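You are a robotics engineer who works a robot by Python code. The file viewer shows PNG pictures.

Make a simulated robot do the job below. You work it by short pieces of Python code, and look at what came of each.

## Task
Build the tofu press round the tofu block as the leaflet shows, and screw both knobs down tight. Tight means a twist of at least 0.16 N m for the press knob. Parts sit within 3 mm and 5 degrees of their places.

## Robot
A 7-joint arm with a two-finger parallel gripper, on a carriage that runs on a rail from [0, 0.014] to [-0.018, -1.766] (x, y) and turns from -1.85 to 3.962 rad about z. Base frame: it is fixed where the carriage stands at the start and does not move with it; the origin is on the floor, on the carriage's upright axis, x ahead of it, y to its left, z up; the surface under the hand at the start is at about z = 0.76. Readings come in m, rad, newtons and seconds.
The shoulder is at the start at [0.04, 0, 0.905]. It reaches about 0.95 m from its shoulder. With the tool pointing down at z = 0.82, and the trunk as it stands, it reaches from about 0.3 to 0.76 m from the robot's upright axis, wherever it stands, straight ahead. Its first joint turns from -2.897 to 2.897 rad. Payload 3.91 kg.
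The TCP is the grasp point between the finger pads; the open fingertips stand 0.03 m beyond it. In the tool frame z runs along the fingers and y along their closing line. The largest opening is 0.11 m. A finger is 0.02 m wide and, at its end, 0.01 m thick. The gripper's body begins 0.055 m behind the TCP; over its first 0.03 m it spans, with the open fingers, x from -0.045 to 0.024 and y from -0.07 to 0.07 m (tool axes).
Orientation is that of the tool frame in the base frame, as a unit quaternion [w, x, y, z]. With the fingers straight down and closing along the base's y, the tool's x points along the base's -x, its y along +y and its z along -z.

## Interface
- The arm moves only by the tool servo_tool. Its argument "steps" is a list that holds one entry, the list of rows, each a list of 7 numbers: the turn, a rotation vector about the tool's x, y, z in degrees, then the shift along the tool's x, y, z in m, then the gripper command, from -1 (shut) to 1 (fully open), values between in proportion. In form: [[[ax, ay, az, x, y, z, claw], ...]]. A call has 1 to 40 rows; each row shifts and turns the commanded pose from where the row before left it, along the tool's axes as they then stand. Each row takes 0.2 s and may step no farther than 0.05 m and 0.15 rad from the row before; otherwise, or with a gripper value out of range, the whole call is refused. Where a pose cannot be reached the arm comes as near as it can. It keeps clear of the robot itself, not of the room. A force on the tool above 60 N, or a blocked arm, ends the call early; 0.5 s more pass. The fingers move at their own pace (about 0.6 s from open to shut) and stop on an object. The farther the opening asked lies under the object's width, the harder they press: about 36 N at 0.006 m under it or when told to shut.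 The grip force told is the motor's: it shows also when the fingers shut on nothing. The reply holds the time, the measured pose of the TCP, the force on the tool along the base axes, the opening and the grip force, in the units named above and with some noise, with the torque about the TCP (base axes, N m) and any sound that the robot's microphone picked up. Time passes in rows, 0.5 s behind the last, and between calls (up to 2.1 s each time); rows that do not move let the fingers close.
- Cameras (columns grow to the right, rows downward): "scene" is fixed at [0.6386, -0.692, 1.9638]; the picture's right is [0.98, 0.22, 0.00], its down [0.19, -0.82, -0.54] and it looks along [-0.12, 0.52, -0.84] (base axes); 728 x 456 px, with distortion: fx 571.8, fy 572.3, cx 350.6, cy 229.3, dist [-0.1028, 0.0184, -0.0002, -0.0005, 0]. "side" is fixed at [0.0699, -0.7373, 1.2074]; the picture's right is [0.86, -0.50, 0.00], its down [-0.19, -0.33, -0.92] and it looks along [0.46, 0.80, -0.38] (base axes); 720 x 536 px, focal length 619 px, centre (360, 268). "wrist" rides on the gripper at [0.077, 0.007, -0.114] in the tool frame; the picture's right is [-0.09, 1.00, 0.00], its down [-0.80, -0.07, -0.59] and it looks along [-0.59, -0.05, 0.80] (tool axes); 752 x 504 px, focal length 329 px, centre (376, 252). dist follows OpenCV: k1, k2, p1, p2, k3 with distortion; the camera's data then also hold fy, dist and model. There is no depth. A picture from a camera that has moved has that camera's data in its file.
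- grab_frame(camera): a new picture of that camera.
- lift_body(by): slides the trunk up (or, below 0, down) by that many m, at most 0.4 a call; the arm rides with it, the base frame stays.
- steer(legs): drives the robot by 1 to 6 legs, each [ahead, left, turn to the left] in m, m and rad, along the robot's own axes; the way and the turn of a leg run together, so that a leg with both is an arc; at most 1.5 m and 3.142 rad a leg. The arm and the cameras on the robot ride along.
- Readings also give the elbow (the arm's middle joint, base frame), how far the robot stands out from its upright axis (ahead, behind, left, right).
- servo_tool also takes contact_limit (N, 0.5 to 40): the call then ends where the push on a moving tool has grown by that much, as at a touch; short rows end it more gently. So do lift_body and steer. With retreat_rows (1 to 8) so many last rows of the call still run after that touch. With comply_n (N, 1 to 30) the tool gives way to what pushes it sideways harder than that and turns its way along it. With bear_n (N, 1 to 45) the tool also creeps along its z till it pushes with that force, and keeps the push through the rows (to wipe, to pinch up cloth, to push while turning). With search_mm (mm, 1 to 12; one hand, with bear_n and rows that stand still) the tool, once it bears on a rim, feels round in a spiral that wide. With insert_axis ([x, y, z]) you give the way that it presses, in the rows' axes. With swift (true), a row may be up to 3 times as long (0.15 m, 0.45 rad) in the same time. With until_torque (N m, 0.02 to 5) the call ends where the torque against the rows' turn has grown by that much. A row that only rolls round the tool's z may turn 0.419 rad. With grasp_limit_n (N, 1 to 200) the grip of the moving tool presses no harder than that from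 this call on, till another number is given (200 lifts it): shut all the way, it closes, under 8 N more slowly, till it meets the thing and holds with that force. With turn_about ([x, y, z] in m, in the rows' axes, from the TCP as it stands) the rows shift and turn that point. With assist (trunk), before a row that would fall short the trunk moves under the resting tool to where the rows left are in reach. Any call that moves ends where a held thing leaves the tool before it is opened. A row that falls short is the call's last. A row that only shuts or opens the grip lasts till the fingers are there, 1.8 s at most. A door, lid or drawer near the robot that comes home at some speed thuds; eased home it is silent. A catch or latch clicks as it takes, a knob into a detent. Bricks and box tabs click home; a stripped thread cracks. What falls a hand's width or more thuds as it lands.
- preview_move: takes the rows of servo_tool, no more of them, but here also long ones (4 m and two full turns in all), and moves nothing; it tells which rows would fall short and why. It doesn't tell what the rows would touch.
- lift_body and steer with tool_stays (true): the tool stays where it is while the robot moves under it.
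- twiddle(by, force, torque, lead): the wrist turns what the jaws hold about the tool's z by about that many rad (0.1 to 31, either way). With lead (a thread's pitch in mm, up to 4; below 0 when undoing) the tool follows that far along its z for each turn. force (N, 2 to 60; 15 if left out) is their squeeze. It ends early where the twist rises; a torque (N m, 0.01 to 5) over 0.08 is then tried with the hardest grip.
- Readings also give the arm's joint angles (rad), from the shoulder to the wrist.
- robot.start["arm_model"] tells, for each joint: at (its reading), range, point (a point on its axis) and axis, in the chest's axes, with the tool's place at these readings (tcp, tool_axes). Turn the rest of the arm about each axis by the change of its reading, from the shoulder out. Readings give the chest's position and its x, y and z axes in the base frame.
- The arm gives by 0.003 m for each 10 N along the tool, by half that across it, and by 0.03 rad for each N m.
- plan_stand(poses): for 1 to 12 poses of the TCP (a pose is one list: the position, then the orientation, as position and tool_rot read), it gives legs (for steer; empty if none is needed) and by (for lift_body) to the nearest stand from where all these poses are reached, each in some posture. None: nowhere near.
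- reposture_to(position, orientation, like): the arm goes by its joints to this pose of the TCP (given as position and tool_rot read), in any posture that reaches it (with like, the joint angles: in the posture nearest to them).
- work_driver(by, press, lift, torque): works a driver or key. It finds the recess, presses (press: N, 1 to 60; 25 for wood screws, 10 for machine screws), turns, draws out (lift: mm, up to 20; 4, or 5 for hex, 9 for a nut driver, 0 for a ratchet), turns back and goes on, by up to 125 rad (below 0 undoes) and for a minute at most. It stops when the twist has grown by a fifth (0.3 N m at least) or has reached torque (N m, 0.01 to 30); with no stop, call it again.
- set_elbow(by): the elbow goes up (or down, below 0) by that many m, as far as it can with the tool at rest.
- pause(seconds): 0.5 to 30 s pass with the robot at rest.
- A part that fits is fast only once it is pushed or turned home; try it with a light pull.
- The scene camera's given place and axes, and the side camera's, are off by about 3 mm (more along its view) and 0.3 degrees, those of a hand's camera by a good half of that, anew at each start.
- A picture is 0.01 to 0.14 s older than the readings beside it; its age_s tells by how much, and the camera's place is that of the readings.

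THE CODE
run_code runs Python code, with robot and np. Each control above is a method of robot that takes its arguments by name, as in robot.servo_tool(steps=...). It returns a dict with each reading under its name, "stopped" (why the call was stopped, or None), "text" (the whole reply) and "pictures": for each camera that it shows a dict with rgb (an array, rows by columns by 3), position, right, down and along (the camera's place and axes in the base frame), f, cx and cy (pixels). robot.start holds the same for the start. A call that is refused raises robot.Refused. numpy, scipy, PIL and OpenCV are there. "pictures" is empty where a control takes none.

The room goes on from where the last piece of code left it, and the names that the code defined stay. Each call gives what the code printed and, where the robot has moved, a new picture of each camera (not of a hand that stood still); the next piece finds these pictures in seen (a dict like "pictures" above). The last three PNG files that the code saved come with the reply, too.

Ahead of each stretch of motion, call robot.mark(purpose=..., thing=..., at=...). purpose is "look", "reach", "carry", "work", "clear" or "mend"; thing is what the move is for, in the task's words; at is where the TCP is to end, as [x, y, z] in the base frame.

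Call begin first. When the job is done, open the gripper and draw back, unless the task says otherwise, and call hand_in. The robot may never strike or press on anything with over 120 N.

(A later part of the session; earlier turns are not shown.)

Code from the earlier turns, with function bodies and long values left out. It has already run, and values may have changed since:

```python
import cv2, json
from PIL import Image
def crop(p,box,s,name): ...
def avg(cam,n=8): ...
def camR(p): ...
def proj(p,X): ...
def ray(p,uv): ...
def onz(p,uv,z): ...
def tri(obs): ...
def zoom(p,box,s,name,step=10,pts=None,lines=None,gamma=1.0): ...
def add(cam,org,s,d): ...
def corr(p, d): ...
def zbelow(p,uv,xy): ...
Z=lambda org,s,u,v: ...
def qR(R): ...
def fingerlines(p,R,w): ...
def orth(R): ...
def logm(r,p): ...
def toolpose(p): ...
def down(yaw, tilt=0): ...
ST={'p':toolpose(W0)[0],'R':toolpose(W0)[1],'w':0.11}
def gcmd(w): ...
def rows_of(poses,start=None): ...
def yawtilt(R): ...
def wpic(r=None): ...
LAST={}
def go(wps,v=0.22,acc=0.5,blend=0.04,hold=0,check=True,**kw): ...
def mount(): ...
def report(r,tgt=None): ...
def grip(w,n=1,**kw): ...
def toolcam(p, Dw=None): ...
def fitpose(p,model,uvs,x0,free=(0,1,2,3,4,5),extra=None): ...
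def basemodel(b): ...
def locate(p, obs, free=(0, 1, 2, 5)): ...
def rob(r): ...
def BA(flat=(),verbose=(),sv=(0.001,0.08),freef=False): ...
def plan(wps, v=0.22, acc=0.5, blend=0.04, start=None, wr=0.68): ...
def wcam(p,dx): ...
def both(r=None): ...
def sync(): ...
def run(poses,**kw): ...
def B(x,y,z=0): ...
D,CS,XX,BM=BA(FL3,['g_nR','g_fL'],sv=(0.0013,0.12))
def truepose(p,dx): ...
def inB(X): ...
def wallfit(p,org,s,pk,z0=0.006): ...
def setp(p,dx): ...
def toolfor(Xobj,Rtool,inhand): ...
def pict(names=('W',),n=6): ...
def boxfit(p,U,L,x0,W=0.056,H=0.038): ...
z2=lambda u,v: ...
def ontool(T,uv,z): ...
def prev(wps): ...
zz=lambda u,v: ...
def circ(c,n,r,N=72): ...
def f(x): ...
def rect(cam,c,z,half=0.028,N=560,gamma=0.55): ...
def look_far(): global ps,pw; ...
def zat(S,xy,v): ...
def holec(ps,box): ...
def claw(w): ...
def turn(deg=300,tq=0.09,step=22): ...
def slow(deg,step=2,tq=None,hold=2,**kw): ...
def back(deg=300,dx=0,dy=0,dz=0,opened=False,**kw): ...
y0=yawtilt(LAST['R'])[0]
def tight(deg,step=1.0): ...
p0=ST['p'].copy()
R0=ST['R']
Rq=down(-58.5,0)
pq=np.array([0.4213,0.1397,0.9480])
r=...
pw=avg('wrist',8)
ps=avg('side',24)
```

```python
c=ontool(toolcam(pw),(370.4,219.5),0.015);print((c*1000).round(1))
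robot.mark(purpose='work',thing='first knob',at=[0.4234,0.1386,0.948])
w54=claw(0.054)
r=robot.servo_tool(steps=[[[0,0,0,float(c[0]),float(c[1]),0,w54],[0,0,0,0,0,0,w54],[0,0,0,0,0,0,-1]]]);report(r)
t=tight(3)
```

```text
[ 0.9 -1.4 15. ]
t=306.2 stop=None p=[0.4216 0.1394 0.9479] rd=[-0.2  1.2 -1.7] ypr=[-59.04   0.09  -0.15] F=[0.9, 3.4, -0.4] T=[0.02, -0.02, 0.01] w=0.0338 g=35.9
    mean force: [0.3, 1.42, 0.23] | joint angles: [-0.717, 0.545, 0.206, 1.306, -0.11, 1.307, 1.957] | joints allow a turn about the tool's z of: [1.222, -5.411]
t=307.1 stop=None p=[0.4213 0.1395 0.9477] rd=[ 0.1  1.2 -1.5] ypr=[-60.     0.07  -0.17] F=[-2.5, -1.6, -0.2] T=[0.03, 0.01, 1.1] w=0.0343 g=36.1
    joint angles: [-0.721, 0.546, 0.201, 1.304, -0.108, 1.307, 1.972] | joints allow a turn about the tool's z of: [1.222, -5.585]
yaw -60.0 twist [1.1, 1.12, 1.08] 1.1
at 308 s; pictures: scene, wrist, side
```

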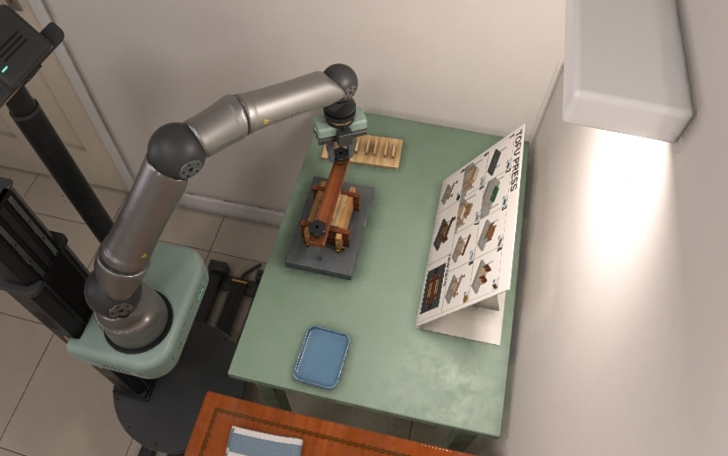

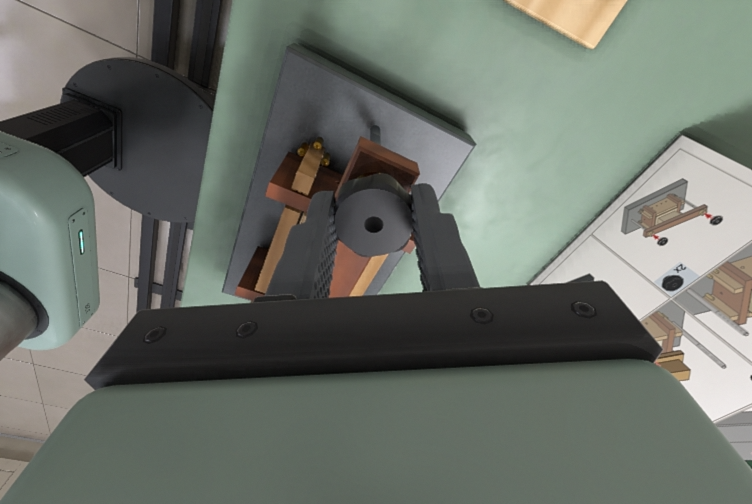

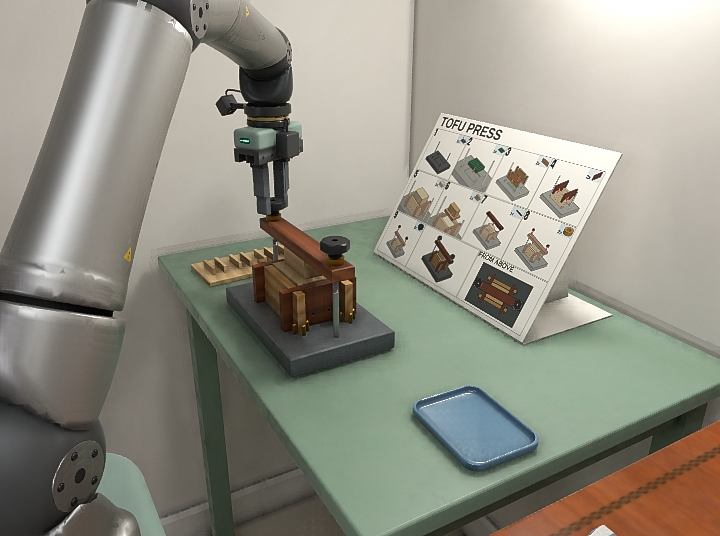

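```python
sync();ST['w']=0.0;p0=ST['p'].copy();R0=ST['R']
robot.mark(purpose='clear',thing='first knob',at=[0.36,0.07,1.08])
r=run([(p0,R0,0.06)]);print(r['text'])
r=go([(p0+[0,0,0.06],R0,None),((0.36,0.07,1.08),R0,0.08)],v=0.18,acc=0.4,blend=0.03,hold=1);print(r['text'])
pw=avg('wrist',10);ps=avg('side',24);pc=avg('scene',16)
zoom(ps,(215,180,405,385),5,'s.png',step=10,gamma=0.7);zoom(pc,(275,130,395,290),6,'c.png',step=10,gamma=0.7)
```

```text
t=309.1 stop=None p=[0.4212 0.1394 0.9469] rd=[-0.3  0.  -0.3] ypr=[-62.02   0.19  -0.16] F=[-1.3, 0.2, 0.5] T=[-0.02, -0.01, -0.02] w=0.0604 g=0.0 err=[-0.2 -0.7 -0. ] rerr=[ 0.01  0.11 -1.91]
    mean force: [-1.33, -0.87, -0.34] | joint angles: [-0.724, 0.545, 0.194, 1.304, -0.105, 1.307, 2.004] | joints allow a turn about the tool's z of: [1.222, -5.585]
clock: 309.1
position: [0.4209, 0.1394, 0.9466]
tool_rot: [0.0, 0.516, 0.857, -0.002]
contact_force: [-1.3, 0.2, 0.5]
mean force: [-1.33, -0.87, -0.34]
ft_torque: [-0.02, -0.01, -0.02]
gripper_width: 0.0604
grasp_force: 0.0
joint angles: [-0.724, 0.545, 0.194, 1.304, -0.105, 1.307, 2.004]
elbow: [0.2032, -0.1396, 1.2131]
joints allow a turn about the tool's z of: [1.222, -5.585]
trunk travel left (down, up): [-0.35, 0.24]
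robot x, y, heading: [-0.0062, -0.2972, -0.006]
stands out: [0.487, 0.209, 0.536, 1.679]
chest position: [-0.0029, -0.2988, 0.9051]
chest axes: [[1.0, 0.0015, 0.0], [-0.0015, 1.0, 0.0], [0.0, 0.0, 1.0]]
t=311.3 stop=None p=[0.3564 0.0723 1.0809] rd=[ 1.3 -0.9  0.4] ypr=[-62.11   0.1   -0.19] F=[0.0, 0.5, 0.2] T=[0.0, 0.0, 0.01] w=0.0806 g=0.0 err=[-3.6  2.3  0.9] rerr=[-0.02  0.03 -2.  ]
    joint angles: [-0.7, 0.246, 0.199, 1.375, -0.049, 1.527, 1.981] | joints allow a turn about the tool's z of: [1.047, -5.76]
clock: 311.3
position: [0.3577, 0.0714, 1.0813]
tool_rot: [0.0, 0.516, 0.856, -0.002]
contact_force: [0.0, 0.5, 0.2]
ft_torque: [0.0, 0.0, 0.01]
gripper_width: 0.0806
grasp_force: 0.0
joint angles: [-0.7, 0.246, 0.199, 1.375, -0.049, 1.527, 1.981]
elbow: [0.1303, -0.2116, 1.2667]
joints allow a turn about the tool's z of: [1.047, -5.76]
trunk travel left (down, up): [-0.35, 0.24]
robot x, y, heading: [-0.0062, -0.2972, -0.006]
stands out: [0.422, 0.209, 0.524, 1.679]
chest position: [-0.0029, -0.2988, 0.9051]
chest axes: [[1.0, 0.0015, -0.0001], [-0.0015, 1.0, 0.0], [0.0001, 0.0, 1.0]]
at 311 s; pictures: scene, wrist, side, s.png, c.png
```

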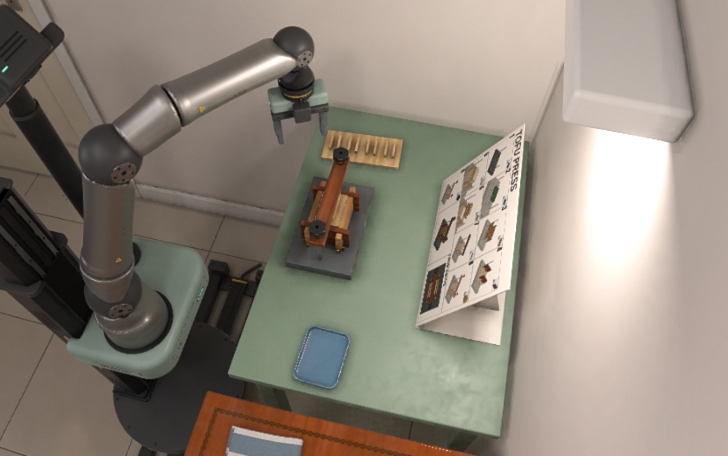

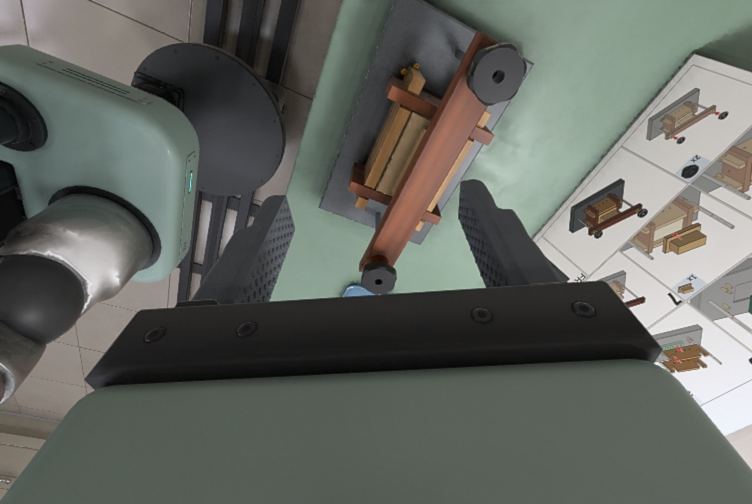

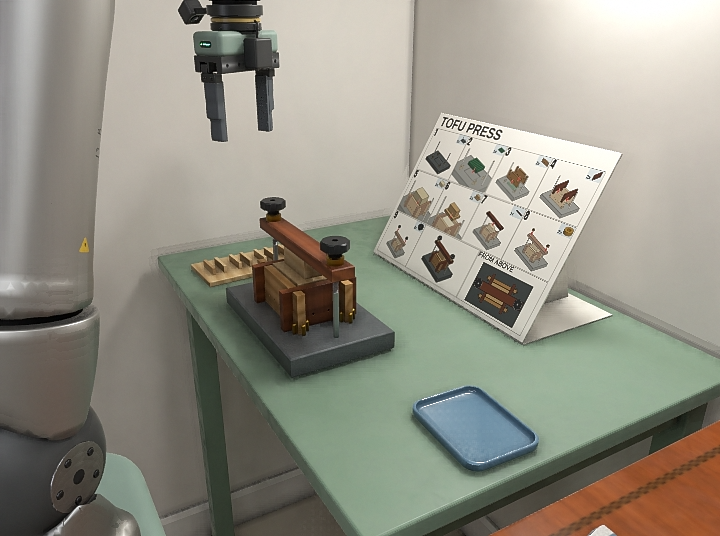

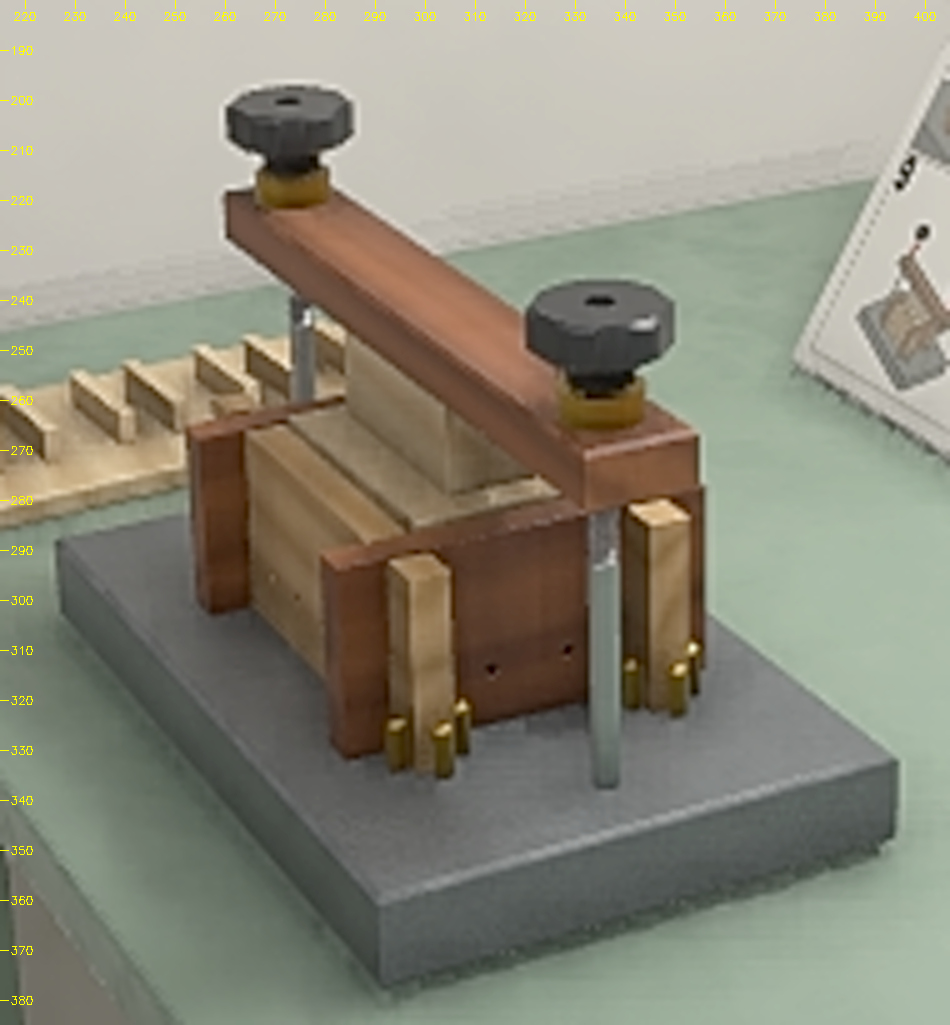

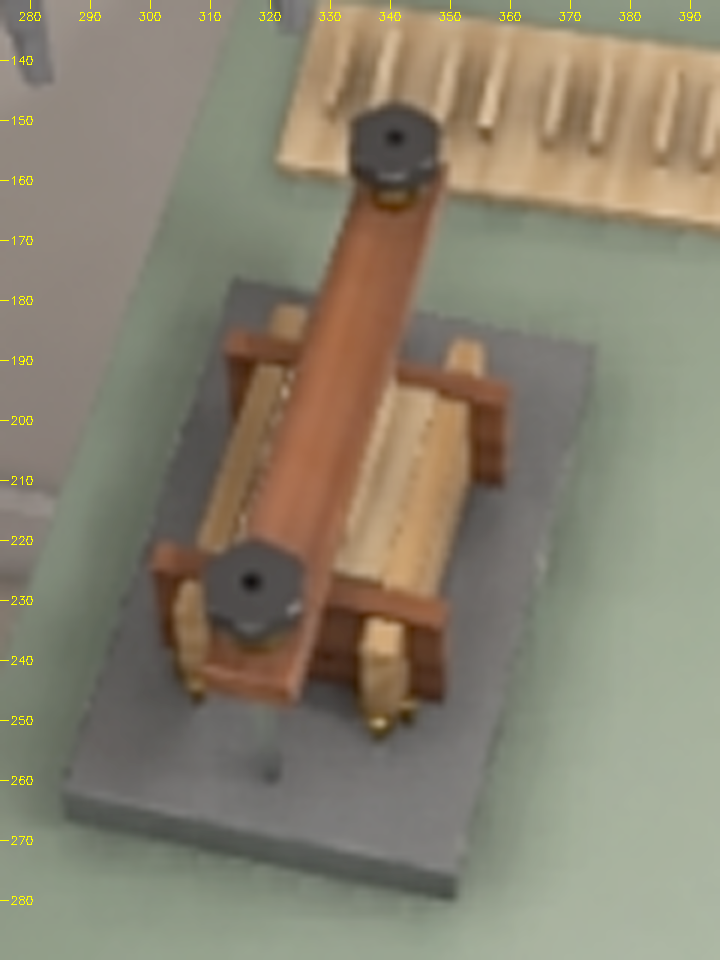

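```python
T=toolcam(pw)
a=ontool(T,(379.5,258.3),0.016)-ontool(T,(374,225.2),0.0145);v=down(-84.97,0).apply(a);print('lobe azimuth while held',np.degrees(np.arctan2(v[1],v[0]))%60)
W=wcam(pw,np.r_[0.002,-0.0005,-0.001,0,0,0]);C=corr(pc,D['C'])
kn=onz(W,(378.8,282.3),0.9325)
Image.fromarray(np.hstack([rect(W,kn,0.9325),rect(C,onz(C,(317.0,227.0),0.9325),0.9325)])).save('k.png')
s0=robot.start['pictures']['scene']['rgb'];s1=pc['rgb']
im=np.hstack([s0[90:445,215:545],s1[90:445,215:545]]);Image.fromarray(cv2.resize(im,None,fx=2,fy=2,interpolation=cv2.INTER_CUBIC)).save('cmp.png')
zoom(pw,(310,0,550,300),3.5,'w.png',step=0,gamma=0.7)
```

```text
lobe azimuth while held 37.412751362050784
at 311 s; pictures: k.png, cmp.png, w.png
```

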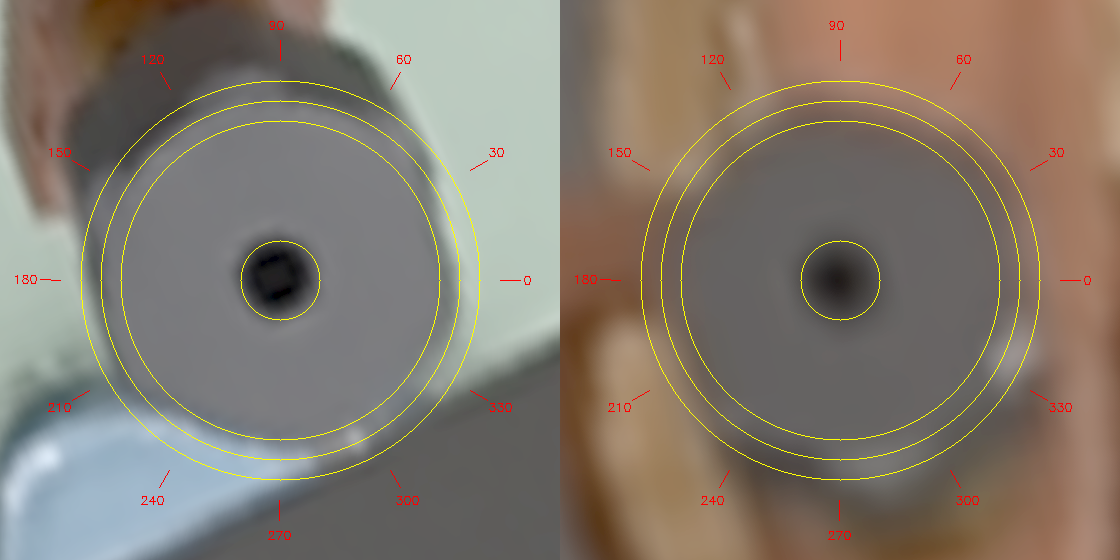

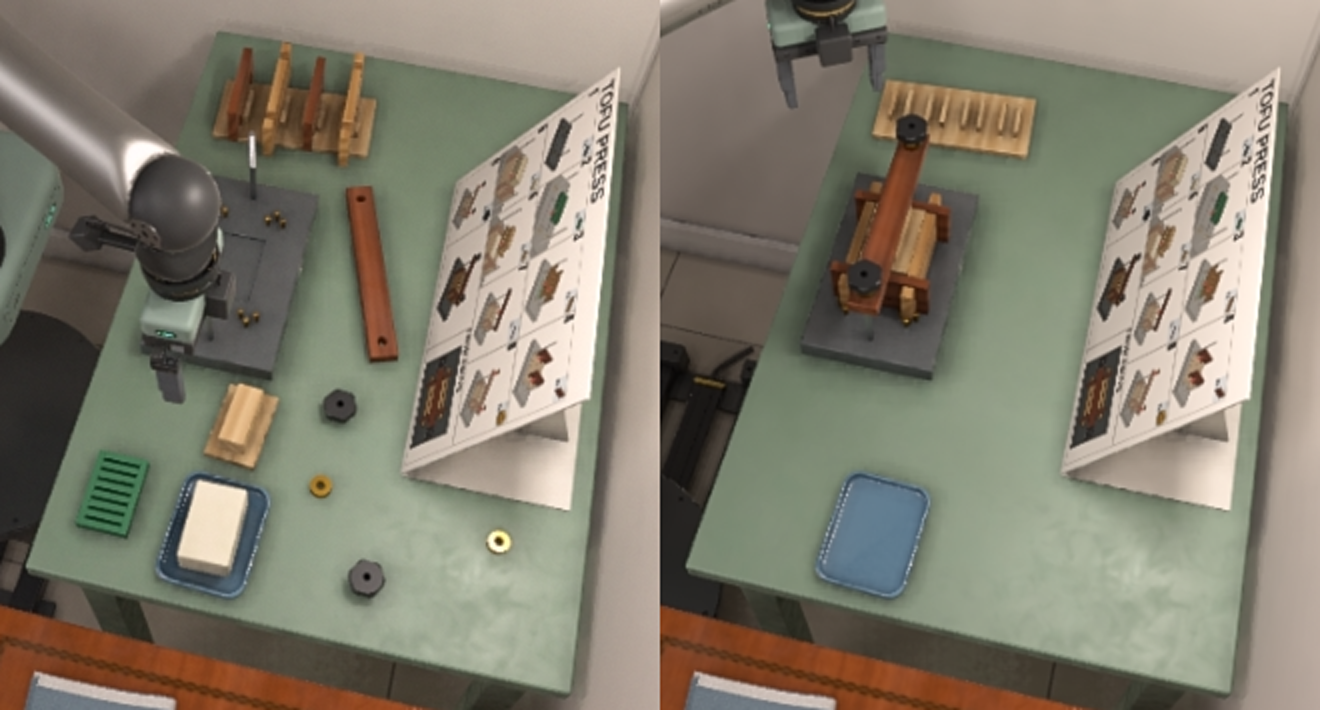

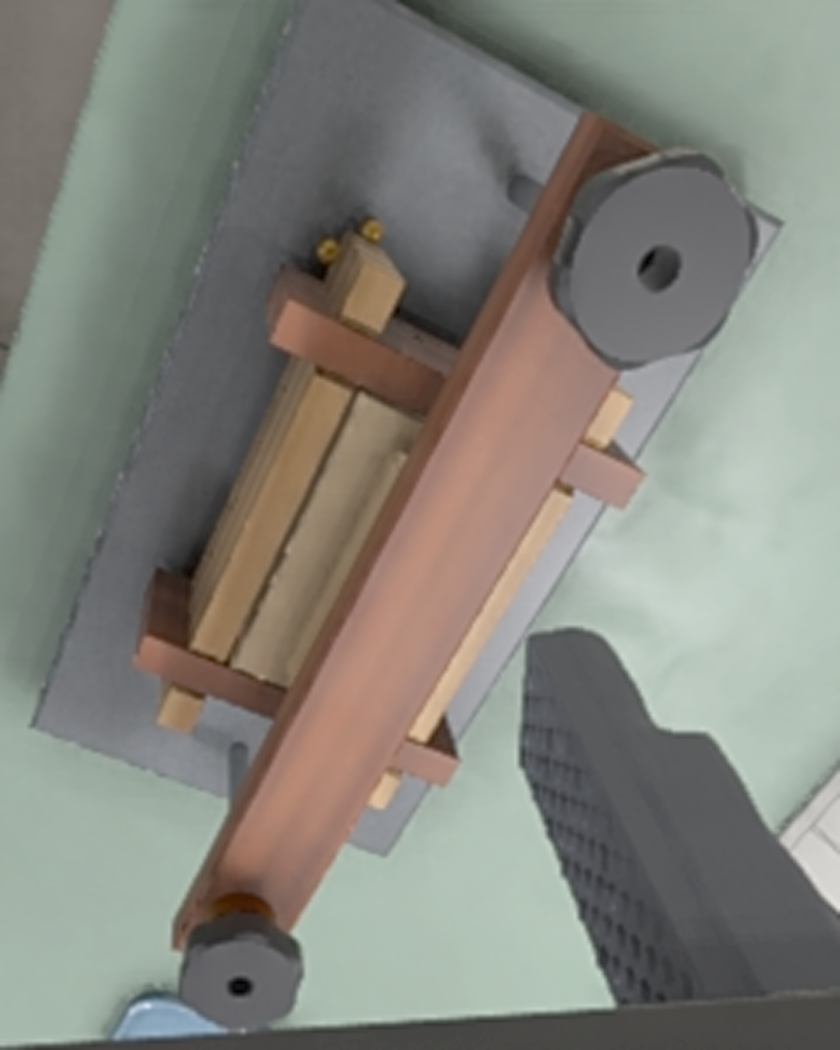

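Request:
hand_in()

```text
Handed in.
```

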